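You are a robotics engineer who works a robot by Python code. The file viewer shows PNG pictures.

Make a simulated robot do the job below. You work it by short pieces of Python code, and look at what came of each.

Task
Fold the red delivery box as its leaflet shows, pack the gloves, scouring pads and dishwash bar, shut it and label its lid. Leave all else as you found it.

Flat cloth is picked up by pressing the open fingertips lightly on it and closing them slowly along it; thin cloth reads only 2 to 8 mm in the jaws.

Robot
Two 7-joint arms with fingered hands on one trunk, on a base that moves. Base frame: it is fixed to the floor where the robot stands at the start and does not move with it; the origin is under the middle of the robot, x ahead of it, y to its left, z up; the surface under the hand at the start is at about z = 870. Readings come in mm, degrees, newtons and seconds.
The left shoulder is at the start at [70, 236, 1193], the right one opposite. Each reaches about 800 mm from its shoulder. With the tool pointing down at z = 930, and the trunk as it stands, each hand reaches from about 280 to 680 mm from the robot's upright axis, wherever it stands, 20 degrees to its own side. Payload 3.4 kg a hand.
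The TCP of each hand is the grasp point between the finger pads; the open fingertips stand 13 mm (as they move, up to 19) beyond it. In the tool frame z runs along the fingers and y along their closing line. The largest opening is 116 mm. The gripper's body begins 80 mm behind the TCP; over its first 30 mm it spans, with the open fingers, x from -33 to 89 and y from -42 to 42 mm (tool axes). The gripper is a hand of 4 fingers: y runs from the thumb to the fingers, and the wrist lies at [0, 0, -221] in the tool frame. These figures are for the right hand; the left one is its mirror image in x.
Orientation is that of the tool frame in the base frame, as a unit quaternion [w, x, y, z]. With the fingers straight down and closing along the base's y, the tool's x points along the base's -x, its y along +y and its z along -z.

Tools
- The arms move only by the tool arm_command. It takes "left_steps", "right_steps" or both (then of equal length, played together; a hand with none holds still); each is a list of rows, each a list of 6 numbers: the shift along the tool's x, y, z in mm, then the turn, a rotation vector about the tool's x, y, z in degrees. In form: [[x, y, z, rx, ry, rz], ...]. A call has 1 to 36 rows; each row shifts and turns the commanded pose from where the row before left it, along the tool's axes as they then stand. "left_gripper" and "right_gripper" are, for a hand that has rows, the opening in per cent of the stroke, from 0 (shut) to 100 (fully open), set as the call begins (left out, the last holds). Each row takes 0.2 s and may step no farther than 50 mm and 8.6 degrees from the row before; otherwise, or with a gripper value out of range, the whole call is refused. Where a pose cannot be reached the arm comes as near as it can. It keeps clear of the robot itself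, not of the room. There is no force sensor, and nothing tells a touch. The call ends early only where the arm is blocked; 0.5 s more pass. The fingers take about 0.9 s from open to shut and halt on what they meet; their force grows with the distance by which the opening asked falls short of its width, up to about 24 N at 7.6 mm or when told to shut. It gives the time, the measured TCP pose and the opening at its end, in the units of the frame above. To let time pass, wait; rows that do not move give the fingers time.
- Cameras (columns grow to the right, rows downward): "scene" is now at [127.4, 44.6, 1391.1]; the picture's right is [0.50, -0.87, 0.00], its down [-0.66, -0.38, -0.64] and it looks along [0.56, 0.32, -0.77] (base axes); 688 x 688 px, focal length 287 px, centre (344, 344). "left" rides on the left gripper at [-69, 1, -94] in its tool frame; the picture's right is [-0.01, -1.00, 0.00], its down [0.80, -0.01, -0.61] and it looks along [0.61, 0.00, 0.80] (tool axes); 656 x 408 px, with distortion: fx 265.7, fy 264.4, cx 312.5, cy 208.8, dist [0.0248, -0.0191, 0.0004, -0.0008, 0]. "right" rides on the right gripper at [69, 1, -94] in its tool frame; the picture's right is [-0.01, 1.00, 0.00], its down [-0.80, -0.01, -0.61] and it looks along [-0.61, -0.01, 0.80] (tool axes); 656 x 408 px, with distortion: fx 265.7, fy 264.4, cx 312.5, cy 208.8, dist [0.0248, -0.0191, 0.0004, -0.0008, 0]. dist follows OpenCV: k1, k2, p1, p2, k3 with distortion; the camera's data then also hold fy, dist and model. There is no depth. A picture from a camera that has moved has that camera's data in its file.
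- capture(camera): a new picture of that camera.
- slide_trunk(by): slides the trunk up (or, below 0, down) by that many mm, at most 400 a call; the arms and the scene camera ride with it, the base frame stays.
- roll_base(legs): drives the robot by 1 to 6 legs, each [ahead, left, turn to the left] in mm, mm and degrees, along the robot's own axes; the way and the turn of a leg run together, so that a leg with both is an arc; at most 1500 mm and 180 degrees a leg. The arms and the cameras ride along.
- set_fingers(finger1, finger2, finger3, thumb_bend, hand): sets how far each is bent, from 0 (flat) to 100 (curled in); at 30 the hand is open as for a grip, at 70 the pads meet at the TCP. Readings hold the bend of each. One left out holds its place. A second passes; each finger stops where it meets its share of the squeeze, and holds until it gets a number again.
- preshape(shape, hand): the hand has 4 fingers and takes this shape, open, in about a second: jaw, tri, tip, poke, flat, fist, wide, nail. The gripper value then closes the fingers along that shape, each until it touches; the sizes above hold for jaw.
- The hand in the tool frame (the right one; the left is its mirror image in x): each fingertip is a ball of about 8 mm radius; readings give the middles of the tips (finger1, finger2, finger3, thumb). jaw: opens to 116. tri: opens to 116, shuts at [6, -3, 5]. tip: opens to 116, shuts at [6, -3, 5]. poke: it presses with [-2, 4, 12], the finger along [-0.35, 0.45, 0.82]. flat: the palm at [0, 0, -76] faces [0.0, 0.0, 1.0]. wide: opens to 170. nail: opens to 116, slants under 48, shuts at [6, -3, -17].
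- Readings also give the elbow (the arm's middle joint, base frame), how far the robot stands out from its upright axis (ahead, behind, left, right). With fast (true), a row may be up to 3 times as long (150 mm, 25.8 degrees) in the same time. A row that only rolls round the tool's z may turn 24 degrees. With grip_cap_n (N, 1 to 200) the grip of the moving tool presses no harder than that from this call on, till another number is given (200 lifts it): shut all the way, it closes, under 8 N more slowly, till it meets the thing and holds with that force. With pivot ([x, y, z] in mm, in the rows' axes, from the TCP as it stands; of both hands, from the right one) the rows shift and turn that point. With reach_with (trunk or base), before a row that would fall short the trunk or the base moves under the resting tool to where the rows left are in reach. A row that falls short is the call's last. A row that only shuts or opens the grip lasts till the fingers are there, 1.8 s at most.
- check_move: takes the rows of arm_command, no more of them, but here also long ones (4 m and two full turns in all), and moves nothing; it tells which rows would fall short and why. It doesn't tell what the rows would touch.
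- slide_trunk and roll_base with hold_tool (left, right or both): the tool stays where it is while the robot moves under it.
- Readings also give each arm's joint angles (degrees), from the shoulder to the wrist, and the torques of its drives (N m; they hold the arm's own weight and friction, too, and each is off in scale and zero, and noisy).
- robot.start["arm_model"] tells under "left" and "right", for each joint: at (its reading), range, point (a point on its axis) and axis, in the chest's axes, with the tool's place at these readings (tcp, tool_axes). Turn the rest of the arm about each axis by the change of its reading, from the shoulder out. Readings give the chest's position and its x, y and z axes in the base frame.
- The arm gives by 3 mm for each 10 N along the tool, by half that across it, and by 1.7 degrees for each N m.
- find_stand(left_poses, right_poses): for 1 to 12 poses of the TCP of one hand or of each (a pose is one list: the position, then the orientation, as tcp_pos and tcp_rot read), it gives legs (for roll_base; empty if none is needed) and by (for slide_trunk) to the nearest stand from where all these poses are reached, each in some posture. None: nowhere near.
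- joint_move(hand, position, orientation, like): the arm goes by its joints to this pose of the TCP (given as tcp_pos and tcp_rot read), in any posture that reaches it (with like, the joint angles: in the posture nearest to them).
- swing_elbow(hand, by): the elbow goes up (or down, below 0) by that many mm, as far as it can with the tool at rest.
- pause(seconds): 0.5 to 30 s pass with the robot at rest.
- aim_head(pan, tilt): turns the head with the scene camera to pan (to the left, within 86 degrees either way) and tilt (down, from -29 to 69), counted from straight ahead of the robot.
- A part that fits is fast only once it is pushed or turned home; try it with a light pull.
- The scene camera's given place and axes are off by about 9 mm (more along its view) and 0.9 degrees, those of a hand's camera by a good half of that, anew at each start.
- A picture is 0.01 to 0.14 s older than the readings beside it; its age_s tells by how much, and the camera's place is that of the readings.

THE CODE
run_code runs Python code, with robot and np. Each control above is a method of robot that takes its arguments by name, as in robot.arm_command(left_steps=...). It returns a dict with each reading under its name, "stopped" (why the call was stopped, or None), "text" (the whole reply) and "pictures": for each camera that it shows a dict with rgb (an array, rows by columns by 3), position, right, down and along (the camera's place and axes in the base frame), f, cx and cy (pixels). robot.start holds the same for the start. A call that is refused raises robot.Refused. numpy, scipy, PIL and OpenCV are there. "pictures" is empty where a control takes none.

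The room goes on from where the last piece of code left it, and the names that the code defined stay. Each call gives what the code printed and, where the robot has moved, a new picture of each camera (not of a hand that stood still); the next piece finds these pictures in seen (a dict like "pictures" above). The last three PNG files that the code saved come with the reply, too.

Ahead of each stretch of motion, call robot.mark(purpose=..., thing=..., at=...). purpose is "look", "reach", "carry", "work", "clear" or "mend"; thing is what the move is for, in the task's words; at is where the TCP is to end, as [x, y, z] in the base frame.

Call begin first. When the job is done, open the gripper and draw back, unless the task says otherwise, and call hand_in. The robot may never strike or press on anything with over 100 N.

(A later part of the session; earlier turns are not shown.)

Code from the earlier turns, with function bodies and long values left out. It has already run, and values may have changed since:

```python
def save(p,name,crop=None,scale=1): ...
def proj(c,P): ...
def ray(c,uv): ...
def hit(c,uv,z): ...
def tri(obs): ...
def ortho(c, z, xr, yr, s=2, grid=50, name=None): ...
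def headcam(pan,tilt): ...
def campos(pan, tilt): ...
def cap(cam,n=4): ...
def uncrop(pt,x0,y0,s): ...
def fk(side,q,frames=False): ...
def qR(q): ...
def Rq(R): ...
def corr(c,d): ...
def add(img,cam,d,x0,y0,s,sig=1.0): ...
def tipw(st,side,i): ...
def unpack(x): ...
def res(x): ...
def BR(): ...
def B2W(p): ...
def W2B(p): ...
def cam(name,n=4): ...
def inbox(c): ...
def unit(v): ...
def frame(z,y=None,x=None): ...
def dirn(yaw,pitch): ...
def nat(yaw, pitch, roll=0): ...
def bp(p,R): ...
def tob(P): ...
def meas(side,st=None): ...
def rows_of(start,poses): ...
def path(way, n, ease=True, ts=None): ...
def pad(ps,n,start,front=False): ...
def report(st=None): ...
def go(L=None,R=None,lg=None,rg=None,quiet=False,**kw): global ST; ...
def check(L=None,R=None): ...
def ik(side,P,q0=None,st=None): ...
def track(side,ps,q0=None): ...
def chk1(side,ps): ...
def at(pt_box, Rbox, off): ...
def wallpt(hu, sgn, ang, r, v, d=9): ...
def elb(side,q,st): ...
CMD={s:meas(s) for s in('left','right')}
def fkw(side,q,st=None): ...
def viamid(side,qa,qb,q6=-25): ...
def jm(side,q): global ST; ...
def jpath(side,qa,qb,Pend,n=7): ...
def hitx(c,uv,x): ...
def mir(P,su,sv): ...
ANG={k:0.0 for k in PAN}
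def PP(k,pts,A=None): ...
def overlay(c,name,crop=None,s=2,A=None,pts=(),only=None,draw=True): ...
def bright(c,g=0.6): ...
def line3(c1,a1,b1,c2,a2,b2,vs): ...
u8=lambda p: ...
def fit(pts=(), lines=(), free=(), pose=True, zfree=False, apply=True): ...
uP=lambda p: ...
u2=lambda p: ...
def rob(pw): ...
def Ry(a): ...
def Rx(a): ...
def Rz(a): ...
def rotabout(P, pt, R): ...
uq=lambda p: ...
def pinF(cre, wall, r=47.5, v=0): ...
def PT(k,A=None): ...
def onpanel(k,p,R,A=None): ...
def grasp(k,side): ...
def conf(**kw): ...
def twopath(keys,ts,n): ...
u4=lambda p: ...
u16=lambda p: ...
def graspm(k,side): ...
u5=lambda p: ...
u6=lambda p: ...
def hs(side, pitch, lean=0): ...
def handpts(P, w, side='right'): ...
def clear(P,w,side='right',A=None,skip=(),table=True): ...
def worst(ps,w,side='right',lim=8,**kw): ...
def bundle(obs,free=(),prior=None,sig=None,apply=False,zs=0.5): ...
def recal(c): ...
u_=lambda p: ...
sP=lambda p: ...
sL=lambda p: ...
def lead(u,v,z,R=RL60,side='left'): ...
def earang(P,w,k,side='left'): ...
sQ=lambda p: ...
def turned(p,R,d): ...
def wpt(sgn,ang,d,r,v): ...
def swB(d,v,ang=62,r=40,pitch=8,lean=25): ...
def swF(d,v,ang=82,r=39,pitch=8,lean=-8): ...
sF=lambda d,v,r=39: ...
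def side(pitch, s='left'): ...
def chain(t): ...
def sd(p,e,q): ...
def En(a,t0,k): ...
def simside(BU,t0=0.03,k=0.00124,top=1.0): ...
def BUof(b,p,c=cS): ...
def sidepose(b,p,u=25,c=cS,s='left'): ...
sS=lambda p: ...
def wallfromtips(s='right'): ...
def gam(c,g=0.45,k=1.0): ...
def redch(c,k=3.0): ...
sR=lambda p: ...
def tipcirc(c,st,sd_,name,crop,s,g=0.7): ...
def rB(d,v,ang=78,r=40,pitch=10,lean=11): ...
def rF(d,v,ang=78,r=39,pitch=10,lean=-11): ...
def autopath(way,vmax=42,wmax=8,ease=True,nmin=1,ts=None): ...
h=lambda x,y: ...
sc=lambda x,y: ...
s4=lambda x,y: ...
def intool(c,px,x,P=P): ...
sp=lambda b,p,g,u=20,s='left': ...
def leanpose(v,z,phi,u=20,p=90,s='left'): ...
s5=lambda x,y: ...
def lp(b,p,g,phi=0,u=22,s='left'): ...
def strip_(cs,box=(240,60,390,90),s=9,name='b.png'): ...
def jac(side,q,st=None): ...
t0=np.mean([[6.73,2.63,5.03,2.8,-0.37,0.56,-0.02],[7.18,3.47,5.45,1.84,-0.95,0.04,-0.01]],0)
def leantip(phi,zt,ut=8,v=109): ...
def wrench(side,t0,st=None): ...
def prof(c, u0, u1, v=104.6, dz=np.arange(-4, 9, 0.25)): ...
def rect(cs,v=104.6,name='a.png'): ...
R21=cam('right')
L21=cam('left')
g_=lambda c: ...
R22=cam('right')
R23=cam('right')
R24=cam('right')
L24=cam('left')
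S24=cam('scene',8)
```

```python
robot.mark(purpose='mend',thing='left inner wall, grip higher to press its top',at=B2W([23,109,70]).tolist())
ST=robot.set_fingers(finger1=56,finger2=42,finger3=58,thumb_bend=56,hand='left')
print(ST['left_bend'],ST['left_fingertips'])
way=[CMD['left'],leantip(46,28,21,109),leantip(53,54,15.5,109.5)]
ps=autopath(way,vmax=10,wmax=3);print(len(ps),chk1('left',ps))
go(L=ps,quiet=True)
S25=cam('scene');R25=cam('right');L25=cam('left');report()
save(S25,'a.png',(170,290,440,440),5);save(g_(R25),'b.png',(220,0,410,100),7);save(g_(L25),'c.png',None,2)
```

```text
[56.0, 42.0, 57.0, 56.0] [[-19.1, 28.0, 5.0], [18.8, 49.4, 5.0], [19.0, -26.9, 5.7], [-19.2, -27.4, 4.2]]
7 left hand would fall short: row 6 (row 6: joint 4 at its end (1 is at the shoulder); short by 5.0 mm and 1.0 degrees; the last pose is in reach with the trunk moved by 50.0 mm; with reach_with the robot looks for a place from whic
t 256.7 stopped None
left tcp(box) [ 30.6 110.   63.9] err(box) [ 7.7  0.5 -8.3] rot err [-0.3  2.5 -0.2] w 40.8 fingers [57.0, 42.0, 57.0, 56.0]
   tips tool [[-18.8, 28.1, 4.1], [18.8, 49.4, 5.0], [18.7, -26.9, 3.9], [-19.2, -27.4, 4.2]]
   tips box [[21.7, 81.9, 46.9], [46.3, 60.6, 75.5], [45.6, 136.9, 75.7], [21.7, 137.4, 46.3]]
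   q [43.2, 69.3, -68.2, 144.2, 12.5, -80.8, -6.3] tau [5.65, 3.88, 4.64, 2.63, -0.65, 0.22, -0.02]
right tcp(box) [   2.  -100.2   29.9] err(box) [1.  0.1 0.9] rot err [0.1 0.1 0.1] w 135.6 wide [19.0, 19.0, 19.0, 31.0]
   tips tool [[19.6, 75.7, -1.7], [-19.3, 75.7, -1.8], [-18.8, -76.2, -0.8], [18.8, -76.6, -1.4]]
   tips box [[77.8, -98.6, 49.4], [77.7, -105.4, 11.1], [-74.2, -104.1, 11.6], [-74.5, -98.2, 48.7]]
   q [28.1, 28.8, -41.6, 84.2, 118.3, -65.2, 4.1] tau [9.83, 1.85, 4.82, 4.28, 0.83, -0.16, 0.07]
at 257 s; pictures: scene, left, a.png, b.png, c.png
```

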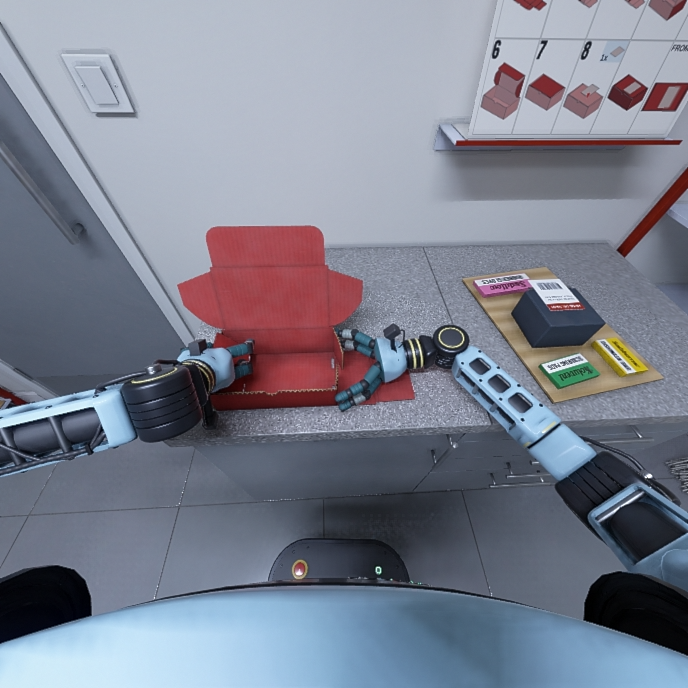

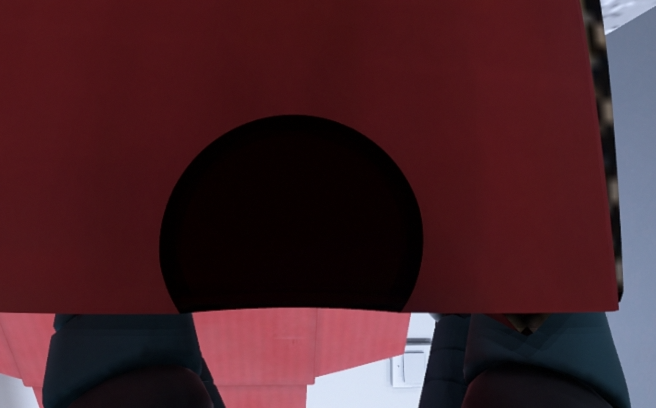

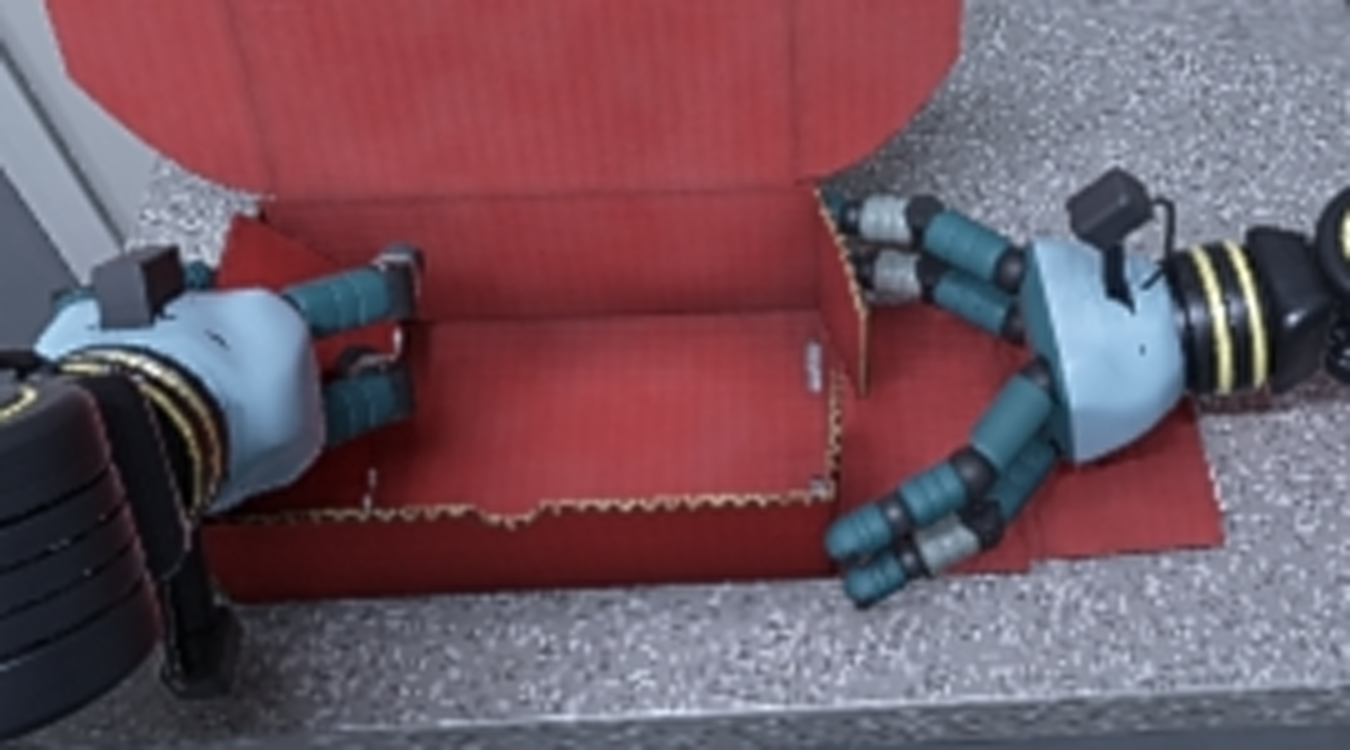

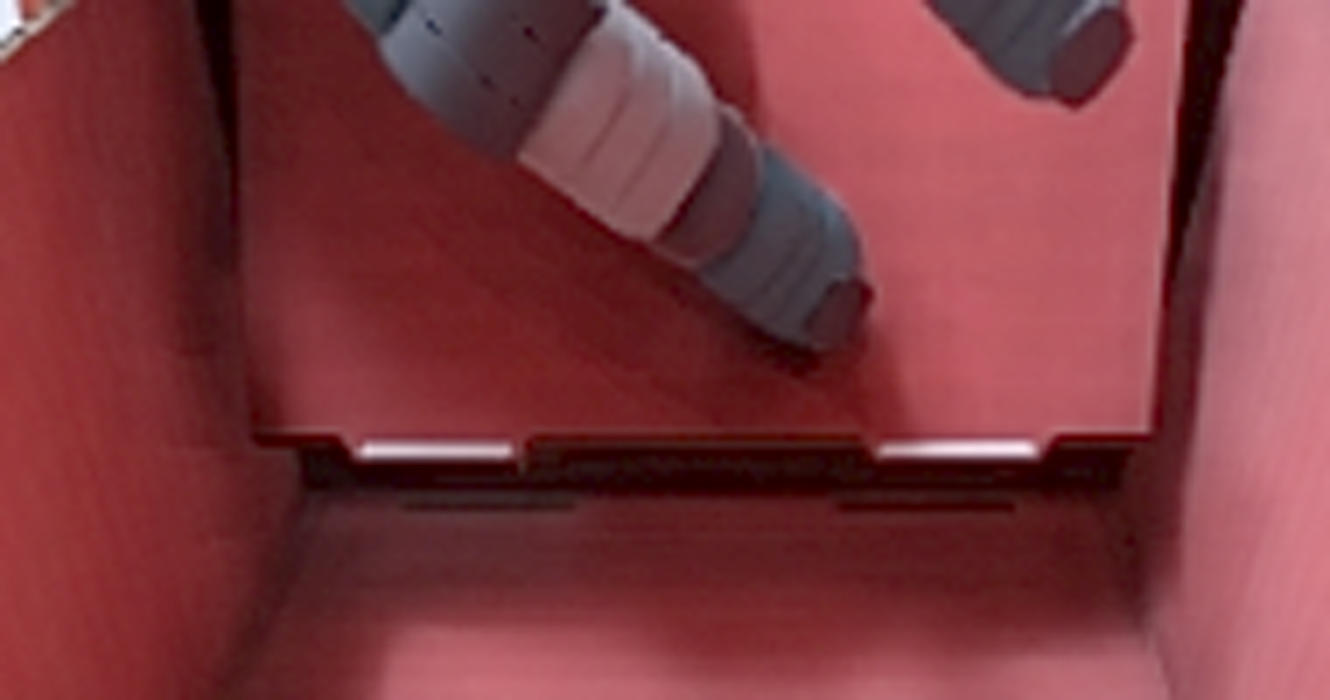

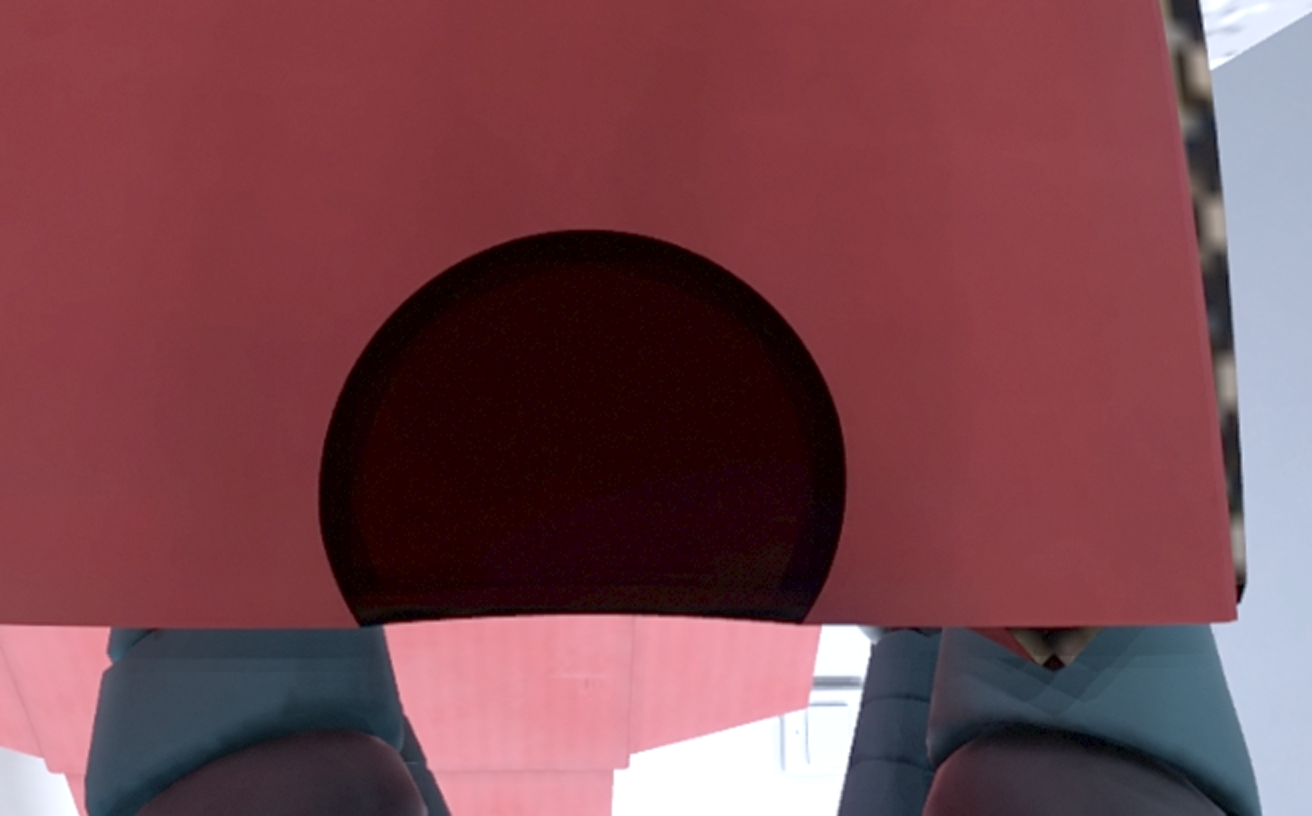

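```python
save(R25,'b.png',None,2)
save(S25,'a.png',(180,310,430,430),6)
```

```text
at 257 s; pictures: b.png, a.png
```

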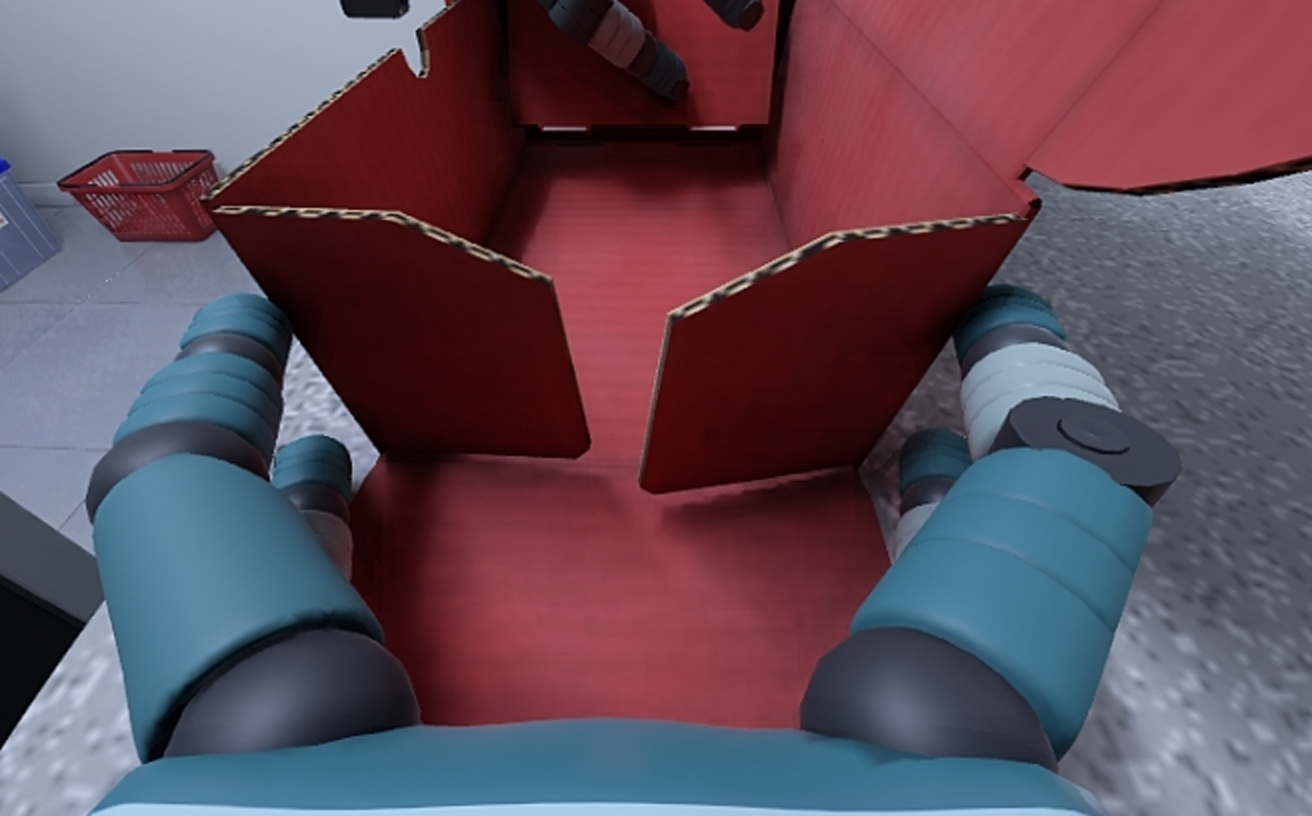

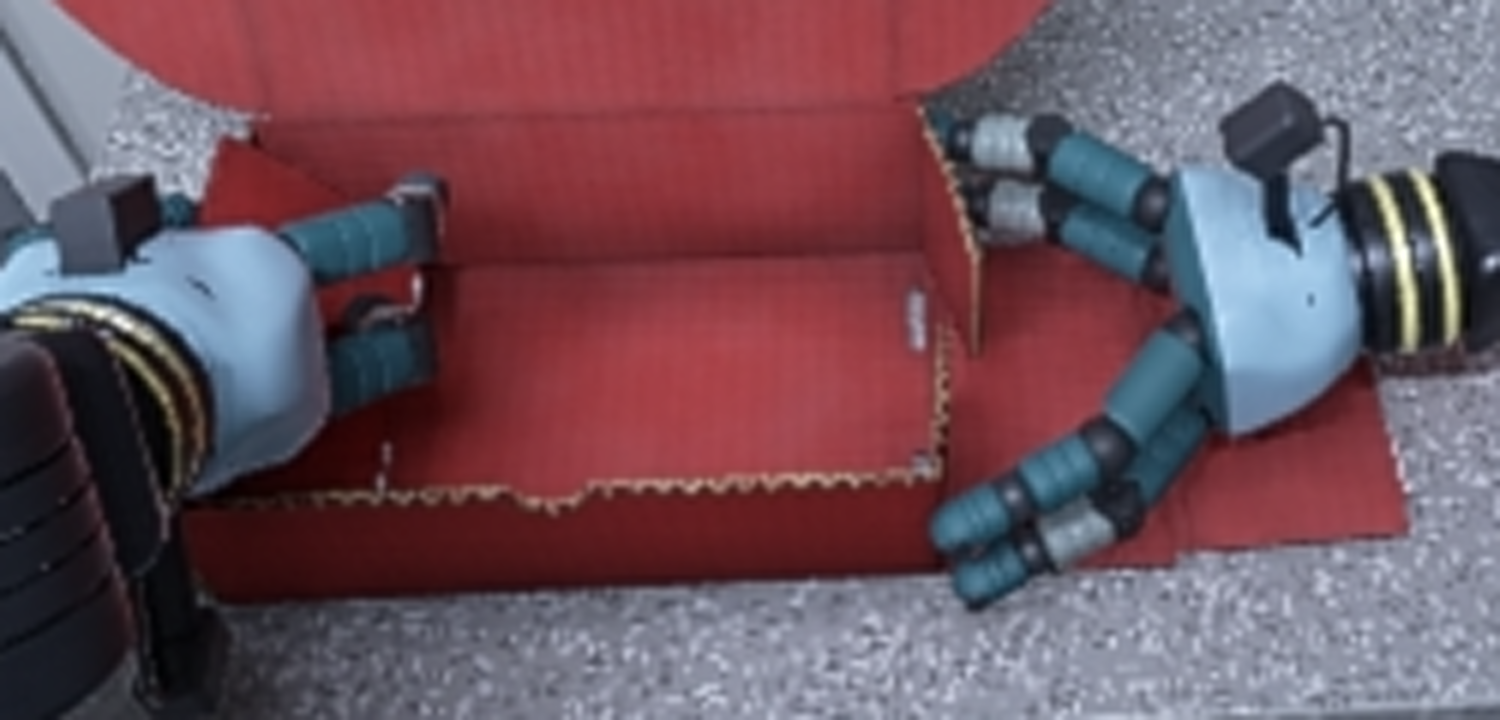

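```python
s6=lambda x,y:np.array([(x+0.5)/6-0.5+180,(y+0.5)/6-0.5+310])
r7=lambda x,y:np.array([(x+0.5)/7-0.5+220,(y+0.5)/7-0.5])
ANG.update(outL=85,stripL=60,inL=75,front=85,back=85)
pts=[(S25,'front',(-126,0,-1),s6(550,508)),(S25,'front',(-137.2,-110,-1),s6(940,476)),(S25,'bottom',(33.8,-107.1,0),s6(917,320)),(S25,'inR',(-58,-264.4,0),s6(1410,533)),(S25,'back',(137.2,110,0),s6(250,122)),(S25,'back',(137.2,-110,0),s6(920,102)),
(S25,'inL',(61,193.5,-2),s6(222,140)),(S25,'inL',(-33.5,266.3,-2),s6(384,466)),
(R25,'front',(-137.2,-110,-1),h(203,200)),(R25,'front',(-137.2,-11,-1),h(399,49)),(R25,'back',(137.2,-110,-1),h(1040,203)),(R25,'earFR',(-119.5,-170,-1),h(551,280)),(R25,'earFR',(-70,-170,-1),h(589,443)),(R25,'earBR',(119.5,-170,-1),h(669,316)),(R25,'earBR',(70,-170,-1),h(641,482)),(R25,'earBR',(133,-144,-1),h(833,236)),
(R25,'inL',(-33.5,266.3,-2),r7(435,451)),(R25,'inL',(33.5,266.3,-2),r7(958,450)),(R25,'bottom',(33.8,107.1,0),r7(927,506)),(R25,'bottom',(-33.8,107.1,0),r7(490,506))]
fit(pts,free=['front','back','outL','stripL','inL','earFR','earBR','roll'],apply=True)
report()
overlay(R25,'b.png',None,2,only=['bottom','front','back','inL','earFR','earBR']);overlay(S25,'a.png',(180,310,430,430),6)
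```

```text
shift(box) [ 3.6 16.3  0. ] turn -3.26 {'front': np.float64(84.6), 'back': np.float64(83.7), 'outL': np.float64(85.0), 'stripL': np.float64(61.5), 'inL': np.float64(78.7), 'earFR': np.float64(85.7), 'earBR': np.float64(74.4), 'roll': np.float64(0.2)}
 res [ 0.3  1.  -0.7  0.8  0.1  0.   0.1  0.1 -0.2  1.4 -0.2  0.8  0.8  0.8  0.   1.5  2.   0.3 -1.1  0.8 -4.1  1.2 -0.1 -1.1  2.3  2.  -0.2 -0.7 -1.6  1.   2.7 -0.4  1.1
 -0.2  0.  -0.3  0.2  1.5  0.7  1.6]
{'o': array([556.2, 470.8, 870.2]), 'th': np.float64(-9.792980075734915)}
t 256.7 stopped None
left tcp(box) [21.7 95.1 63.9] err(box) [ 7.6  0.9 -8.3] rot err [-0.4  2.5 -0.2] w 40.8 fingers [57.0, 42.0, 57.0, 56.0]
   tips tool [[-18.8, 28.1, 4.1], [18.8, 49.4, 5.0], [18.7, -26.9, 3.9], [-19.2, -27.4, 4.2]]
   tips box [[14.4, 66.4, 46.9], [40.1, 46.6, 75.5], [35.1, 122.8, 75.7], [11.2, 121.9, 46.3]]
   q [43.2, 69.3, -68.2, 144.2, 12.5, -80.8, -6.3] tau [5.65, 3.88, 4.64, 2.63, -0.65, 0.22, -0.02]
right tcp(box) [   5.1 -116.4   29.9] err(box) [1.  0.2 0.9] rot err [0.1 0.1 0.1] w 135.6 wide [19.0, 19.0, 19.0, 31.0]
   tips tool [[19.6, 75.7, -1.7], [-19.3, 75.7, -1.8], [-18.8, -76.2, -0.8], [18.8, -76.6, -1.4]]
   tips box [[80.6, -110.6, 49.4], [80.9, -117.4, 11.1], [-70.8, -124.7, 11.6], [-71.5, -118.8, 48.7]]
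   q [28.1, 28.8, -41.6, 84.2, 118.3, -65.2, 4.1] tau [9.83, 1.85, 4.82, 4.28, 0.83, -0.16, 0.07]
at 257 s; pictures: b.png, a.png
```

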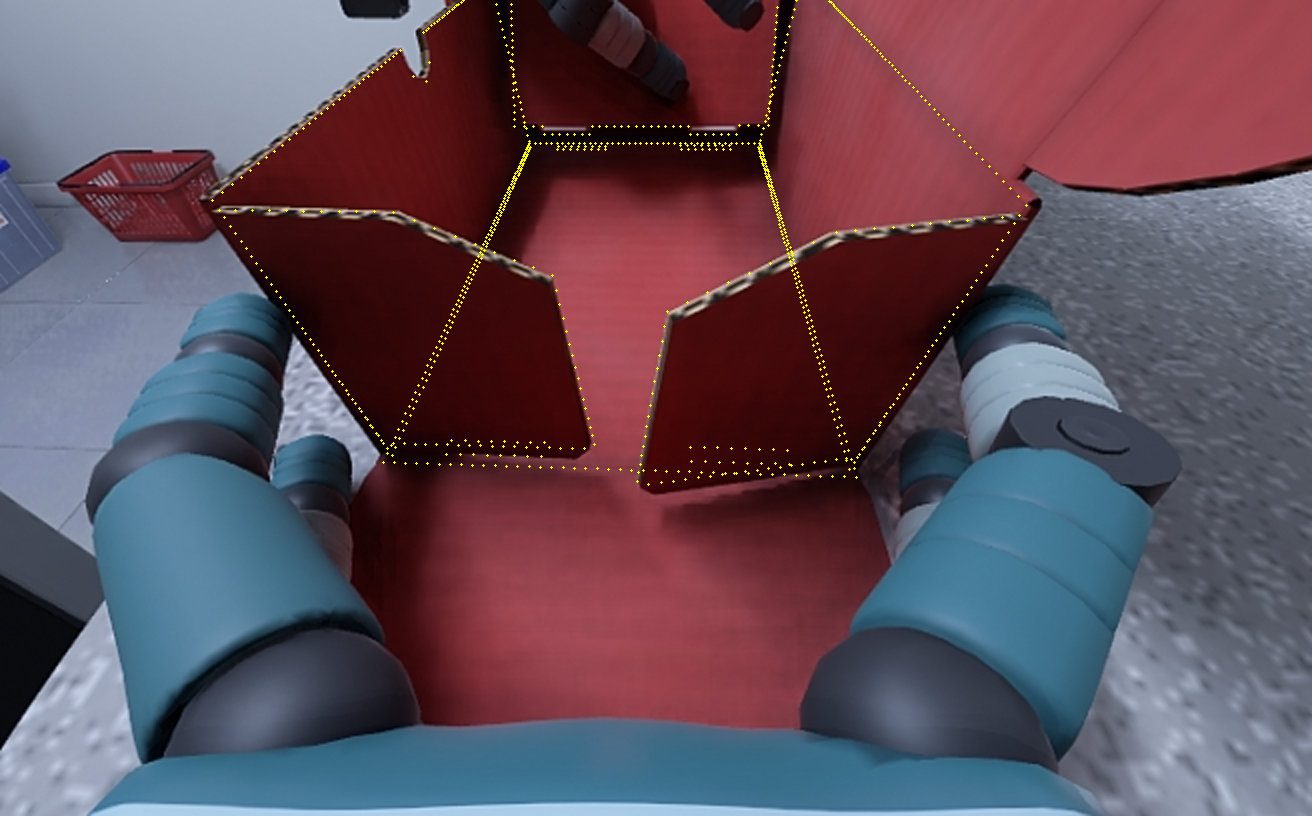

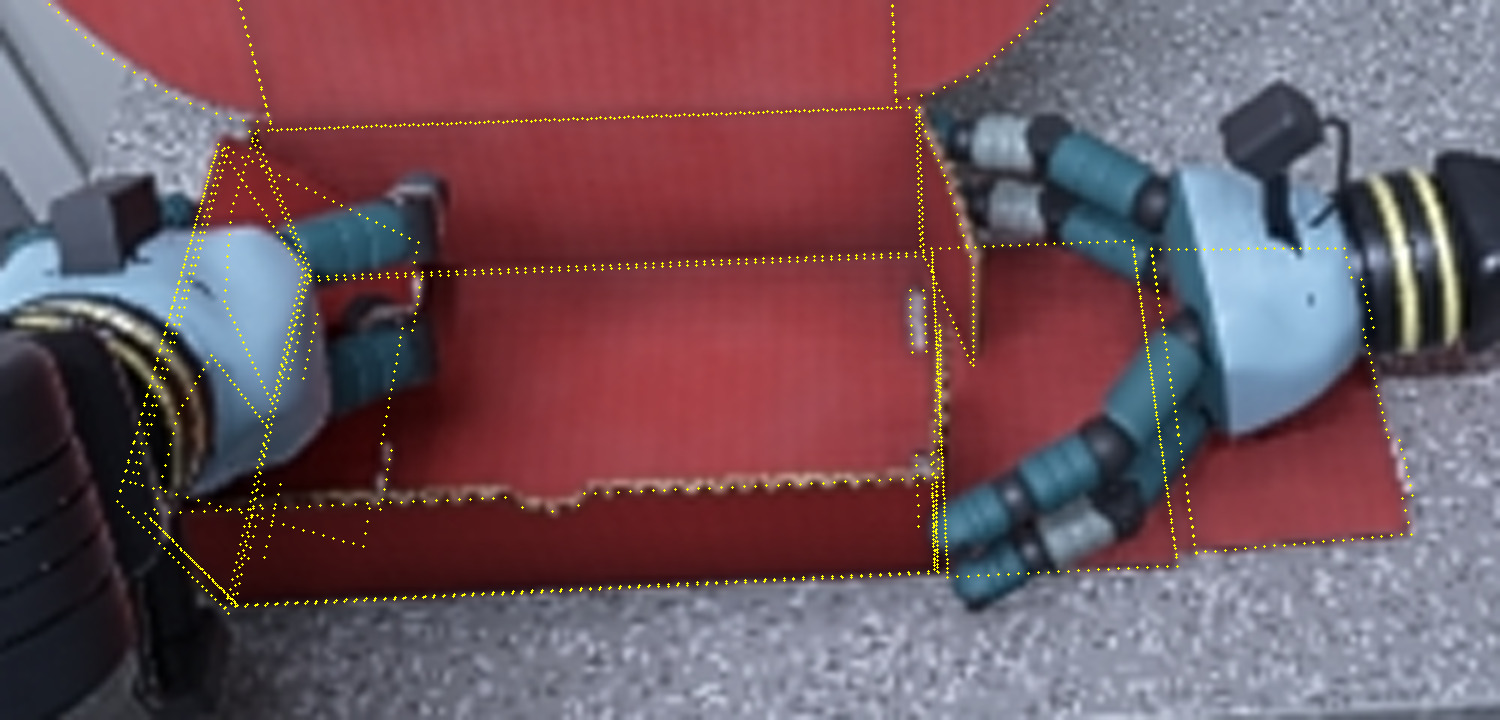

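```python
st2=dict(ST);st2['chest position']=list(np.array(ST['chest position'])+[0,0,70])
for P in [leantip(53,62,10,95),leantip(55,44,10,95)]: print(ik('left',P,st=st2))
print(ik('right',bp([0,-116,29],hs('right',10)),st=st2))
pl,pr=meas('left',ST),meas('right',ST)
ST=robot.slide_trunk(by=70,hold_tool='both')
print(ST['stopped'],ST['text'][:200])
CMD['left']=meas('left',ST)
print((meas('left',ST)[0]-pl[0])@BR(),(meas('right',ST)[0]-pr[0])@BR())
report()
R26=cam('right');overlay(R26,'b.png',None,2,only=['bottom','front','back','inL','earFR','earBR'])
```

```text
(array([ 34.2,  69.5, -72.1, 138.9,  -2.3, -71.3,  -2.9]), np.float64(0.002705893503468722))
(array([ 31. ,  68.1, -73.5, 136.3,  -9.4, -69.8,  -0.1]), np.float64(0.002044188236922449))
(array([ 20.7,  20.8, -35. ,  74.1, 111.2, -67.9,  -5. ]), np.float64(0.00044065078038368525))
None clock: 258.7
left_tcp_pos: [593.8, 561.2, 933.4]
left_tcp_rot: [0.027, 0.903, -0.053, 0.426]
left_width: 40.8
left_shape: fingers
left_bend: [56.0, 42.0, 57.0, 56.0]
left_fingertips: [[-19.0, 27.6, 5.
[ 0.   0.4 -0.7] [-2.1 -0.2 -1.4]
t 258.7 stopped None
left tcp(box) [21.7 95.5 63.2] err(box) [0. 0. 0.] rot err [0. 0. 0.] w 40.8 fingers [56.0, 42.0, 57.0, 56.0]
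   tips tool [[-19.0, 27.6, 5.7], [18.8, 49.4, 5.0], [19.0, -26.6, 6.1], [-19.1, -28.4, 5.4]]
   tips box [[15.4, 67.4, 45.0], [40.0, 47.0, 74.7], [37.1, 122.9, 73.9], [12.2, 123.3, 44.9]]
   q [38.2, 66.2, -76.5, 136.0, -0.5, -74.5, -0.6] tau [6.1, 3.96, 4.41, 3.14, -0.49, 0.11, -0.02]
right tcp(box) [   3.  -116.6   28.5] err(box) [-1.1  0.  -0.5] rot err [0.1 0.1 0.1] w 137.8 wide [19.0, 19.0, 19.0, 32.0]
   tips tool [[18.6, 76.0, -0.4], [-19.3, 75.7, -1.8], [-18.8, -76.2, -0.8], [19.6, -75.5, -1.9]]
   tips box [[78.7, -109.6, 46.8], [78.8, -117.5, 9.7], [-72.9, -124.9, 10.2], [-72.5, -119.3, 48.2]]
   q [26.7, 23.2, -42.8, 69.9, 118.8, -68.2, -8.3] tau [10.18, 1.79, 4.1, 4.62, 0.83, -0.25, 0.09]
at 259 s; pictures: scene, b.png
```

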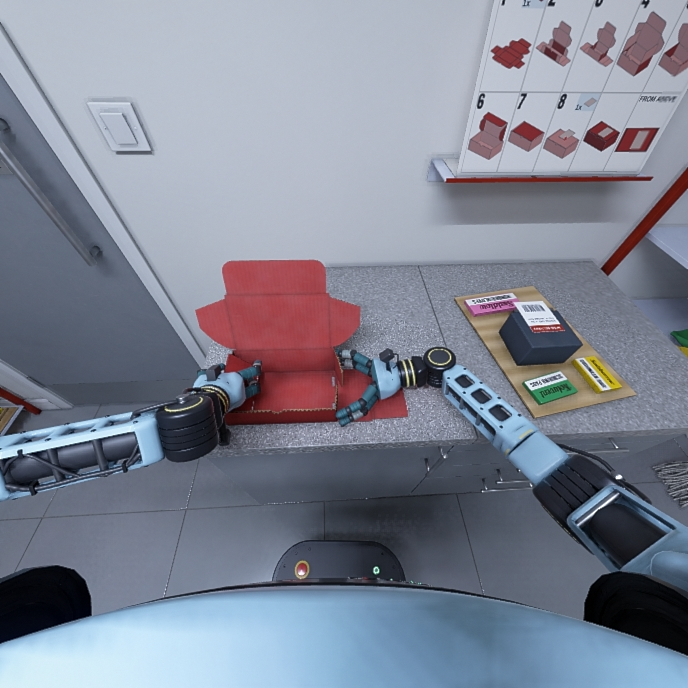

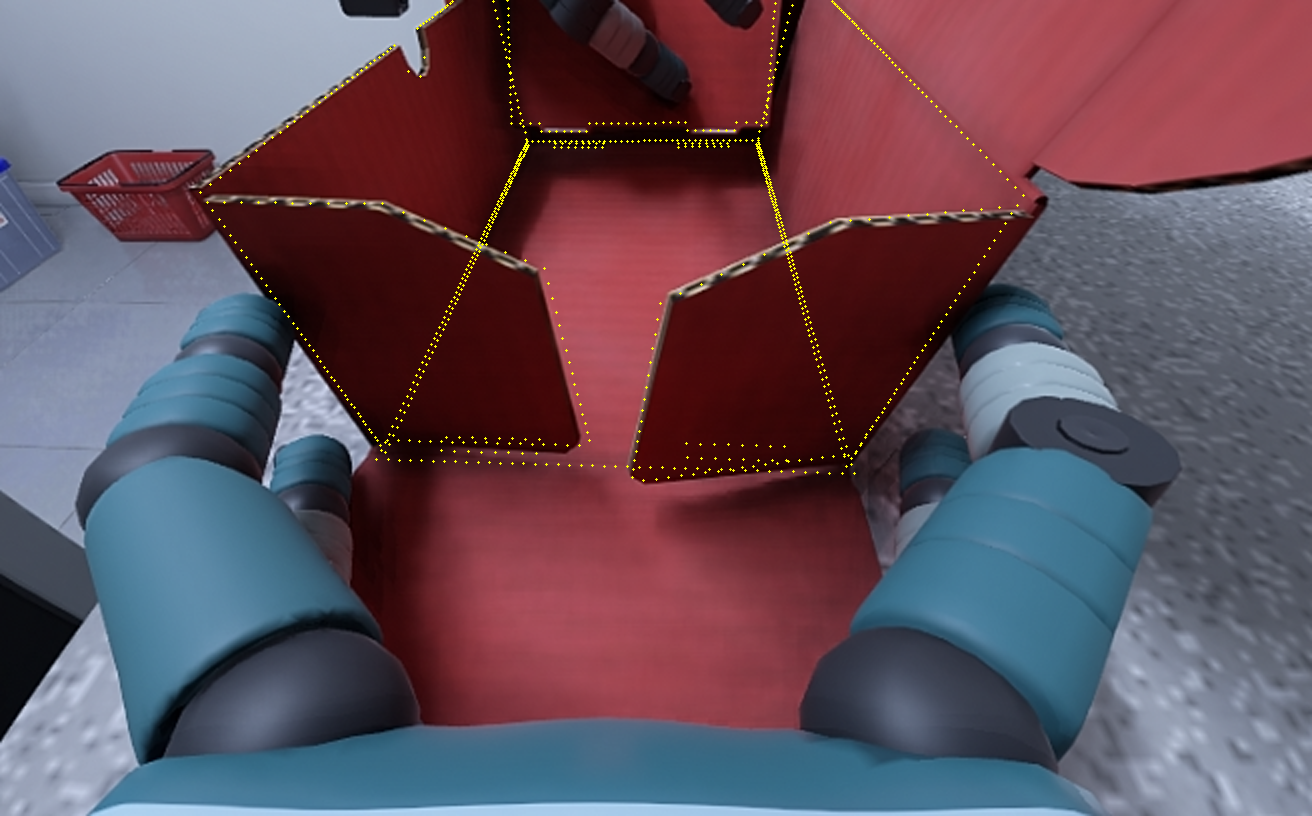

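```python
robot.mark(purpose='mend',thing='front and back walls, clamp again',at=B2W([0,-113,29]).tolist())
go(R=[CMD['right']]+autopath([CMD['right'],bp([0,-113,29],hs('right',10))],vmax=4,wmax=2,ease=False),rg=100,quiet=True)
ST=robot.set_fingers(finger1=45,finger2=35,thumb_bend=63,hand='left')
S27=cam('scene');R27=cam('right');L27=cam('left');report()
overlay(R27,'b.png',None,2,only=['bottom']);save(S27,'a.png',(180,320,430,440),6);save(g_(L27),'c.png',None,1.5)
```

```text
t 262.0 stopped None
left tcp(box) [21.7 95.5 63.5] err(box) [0.  0.  0.3] rot err [ 0.1 -0.1  0.1] w 42.7 fingers [51.0, 35.0, 57.0, 61.0]
   tips tool [[-18.1, 36.1, 4.3], [19.5, 59.0, 4.7], [19.0, -27.2, 4.0], [-18.6, -20.4, 5.1]]
   tips box [[15.5, 58.9, 46.9], [40.9, 37.5, 75.8], [35.3, 123.5, 75.6], [12.7, 115.4, 45.8]]
   q [38.2, 66.2, -76.5, 136.1, -0.5, -74.6, -0.6] tau [5.76, 3.89, 4.43, 3.24, -0.46, 0.19, -0.06]
right tcp(box) [   0.8 -112.1   29.2] err(box) [0.8 0.9 0.2] rot err [-0.1  0.2 -0.2] w 169.4 wide [0.0, 0.0, 0.0, 3.0]
   tips tool [[19.1, 94.4, -13.7], [-19.2, 95.1, -14.4], [-18.5, -95.0, -13.8], [19.4, -94.9, -13.0]]
   tips box [[95.2, -122.6, 50.1], [95.8, -130.0, 12.5], [-94.3, -128.6, 13.8], [-94.1, -121.2, 50.9]]
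   q [23.6, 24.7, -42.2, 75.0, 118.0, -63.4, -6.4] tau [9.64, 1.11, 4.19, 4.49, 0.83, -0.29, 0.09]
at 262 s; pictures: scene, right, b.png, a.png, c.png
```

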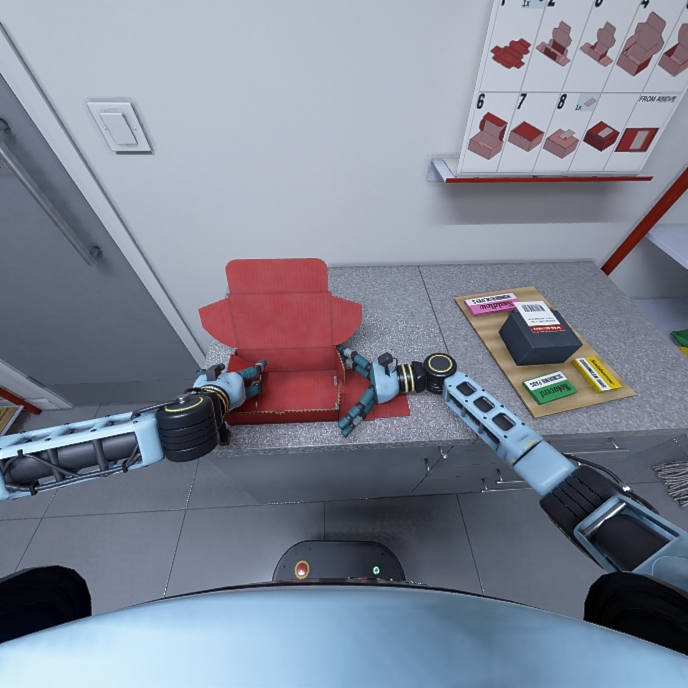

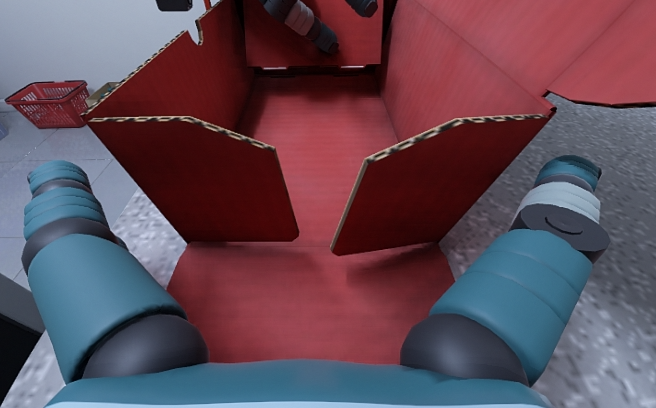

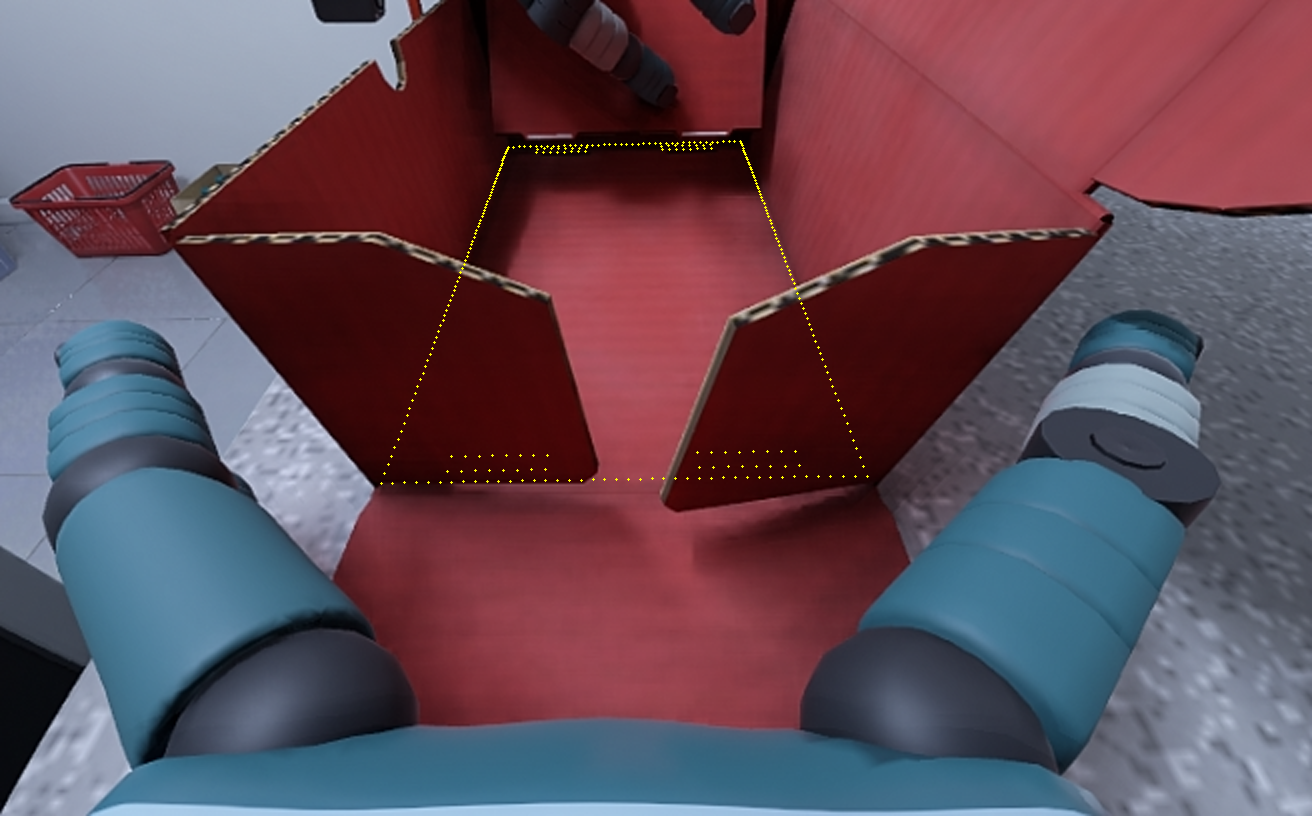

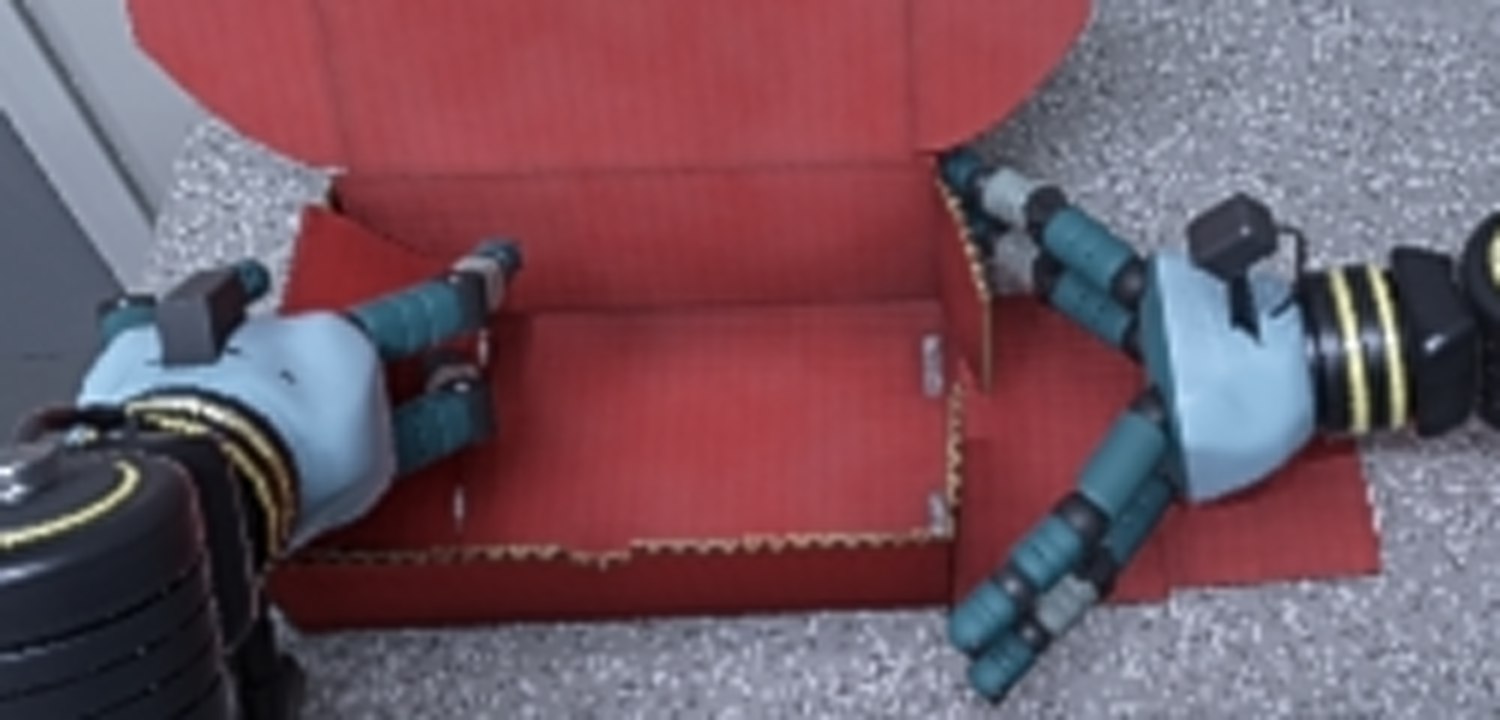

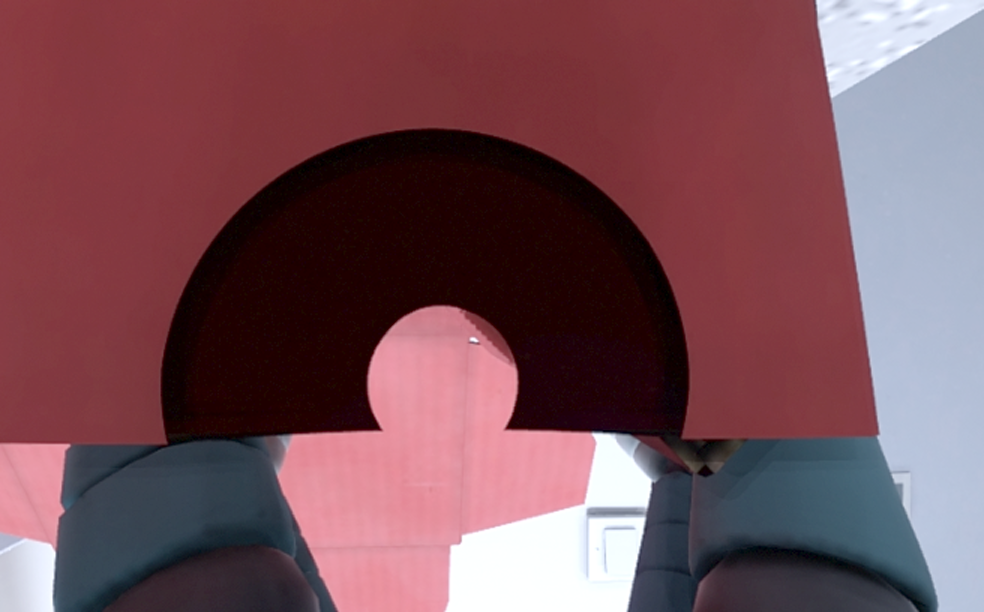

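```python
ST=robot.set_fingers(finger1=44,thumb_bend=66,hand='left')
print(ST['left_bend'],ST['left_fingertips'])
R28=cam('right');overlay(R28,'b.png',None,2,only=['bottom'])
```

```text
[48.0, 35.0, 57.0, 64.0] [[-18.6, 38.7, 4.7], [19.5, 59.0, 4.7], [19.0, -27.2, 4.0], [-19.1, -17.5, 5.6]]
at 263 s; pictures: scene, b.png
```

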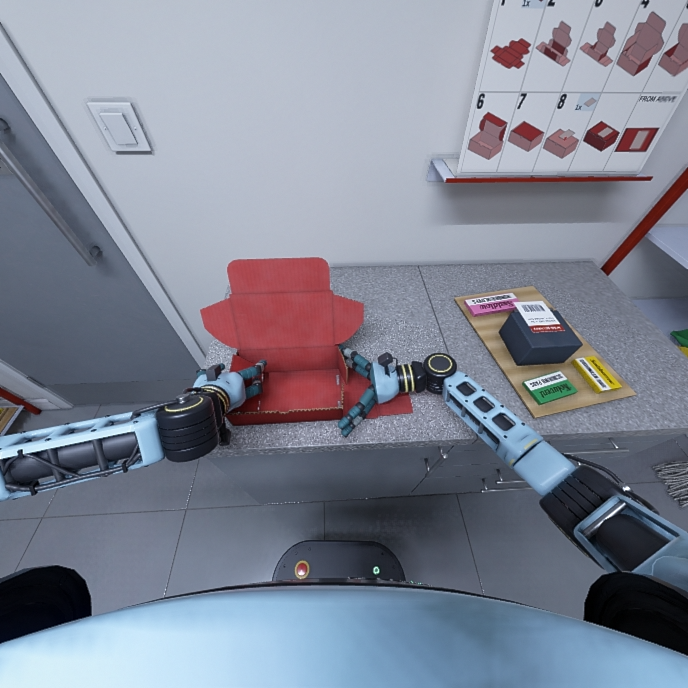

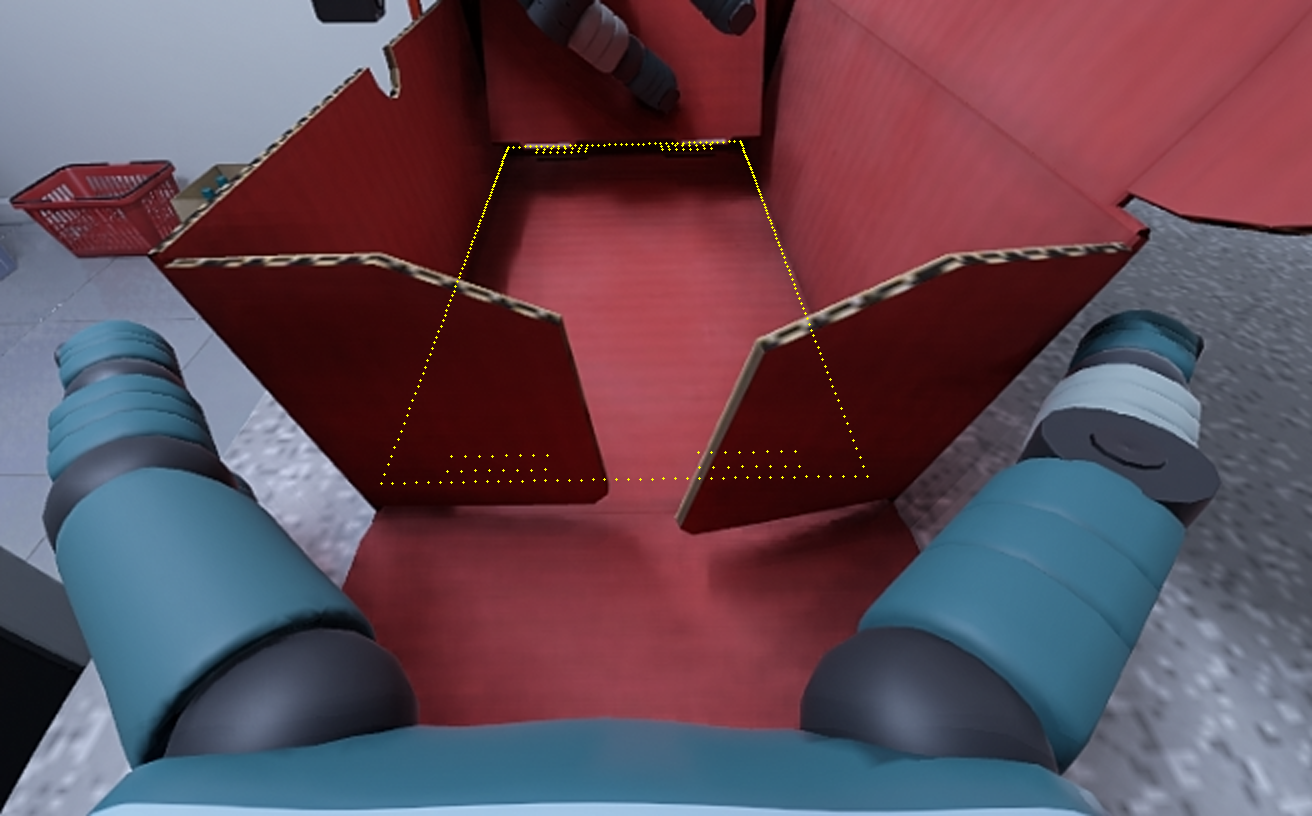

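```python
pts=[(R28,'front',(-137.2,-110,-1),h(150,252)),(R28,'front',(-137.2,-11,-1),h(366,68)),(R28,'back',(137.2,-110,-1),h(1148,233)),(R28,'earFR',(-119.5,-170,-1),h(561,318)),(R28,'earFR',(-70,-170,-1),h(606,493)),(R28,'earBR',(119.5,-170,-1),h(761,343)),(R28,'earBR',(70,-170,-1),h(679,523)),(R28,'earBR',(133,-144,-1),h(953,258)),
(R28,'bottom',(33.8,107.1,0),h(690,155)),(R28,'bottom',(-33.8,107.1,0),h(563,159)),(R28,'outR',(-65.3,-113.2,0),h(376,512)),(R28,'outR',(65.3,-113.2,0),h(896,503))]
ANG['roll']=0
fit(pts,free=['front','back'],apply=True)
report()
```

```text
shift(box) [  2.4 -11.2   0. ] turn 0.33 {'front': np.float64(83.0), 'back': np.float64(78.5)}
 res [ 2.4  0.6 -1.1 -0.5 -2.1  0.9  0.  -0.7  2.8 -1.3 -1.  -0.9 -2.3  0.3  3.1 -0.4  0.6  0.3 -0.1  0.  -2.2  4.   2.   3.5]
{'o': array([556.7, 459.4, 870.2]), 'th': np.float64(-9.46469684350406)}
t 263.4 stopped None
left tcp(box) [ 20.  106.2  63.5] err(box) [ 0.1 -0.3  0.3] rot err [-0.  -0.   0.1] w 41.5 fingers [48.0, 35.0, 57.0, 64.0]
   tips tool [[-18.6, 38.7, 4.7], [19.5, 59.0, 4.7], [19.0, -27.2, 4.0], [-19.1, -17.5, 5.6]]
   tips box [[13.7, 67.1, 46.3], [38.8, 48.1, 75.8], [33.8, 134.2, 75.5], [11.3, 123.3, 45.1]]
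   q [38.2, 66.2, -76.5, 136.0, -0.5, -74.6, -0.6] tau [5.54, 4.0, 4.27, 2.82, -0.55, -0.06, -0.04]
right tcp(box) [  -2.1 -100.9   29.2] err(box) [0.9 0.9 0.2] rot err [-0.1  0.2 -0.2] w 169.4 wide [0.0, 0.0, 0.0, 3.0]
   tips tool [[19.1, 94.4, -13.7], [-19.2, 95.1, -14.4], [-18.5, -95.0, -13.8], [19.4, -94.9, -13.0]]
   tips box [[92.2, -111.9, 50.1], [92.7, -119.3, 12.5], [-97.4, -116.9, 13.8], [-97.0, -109.5, 50.9]]
   q [23.6, 24.7, -42.2, 75.0, 118.0, -63.4, -6.4] tau [9.71, 1.25, 4.33, 4.43, 0.81, -0.3, 0.06]
at 263 s; pictures: none, as the robot has not moved
```

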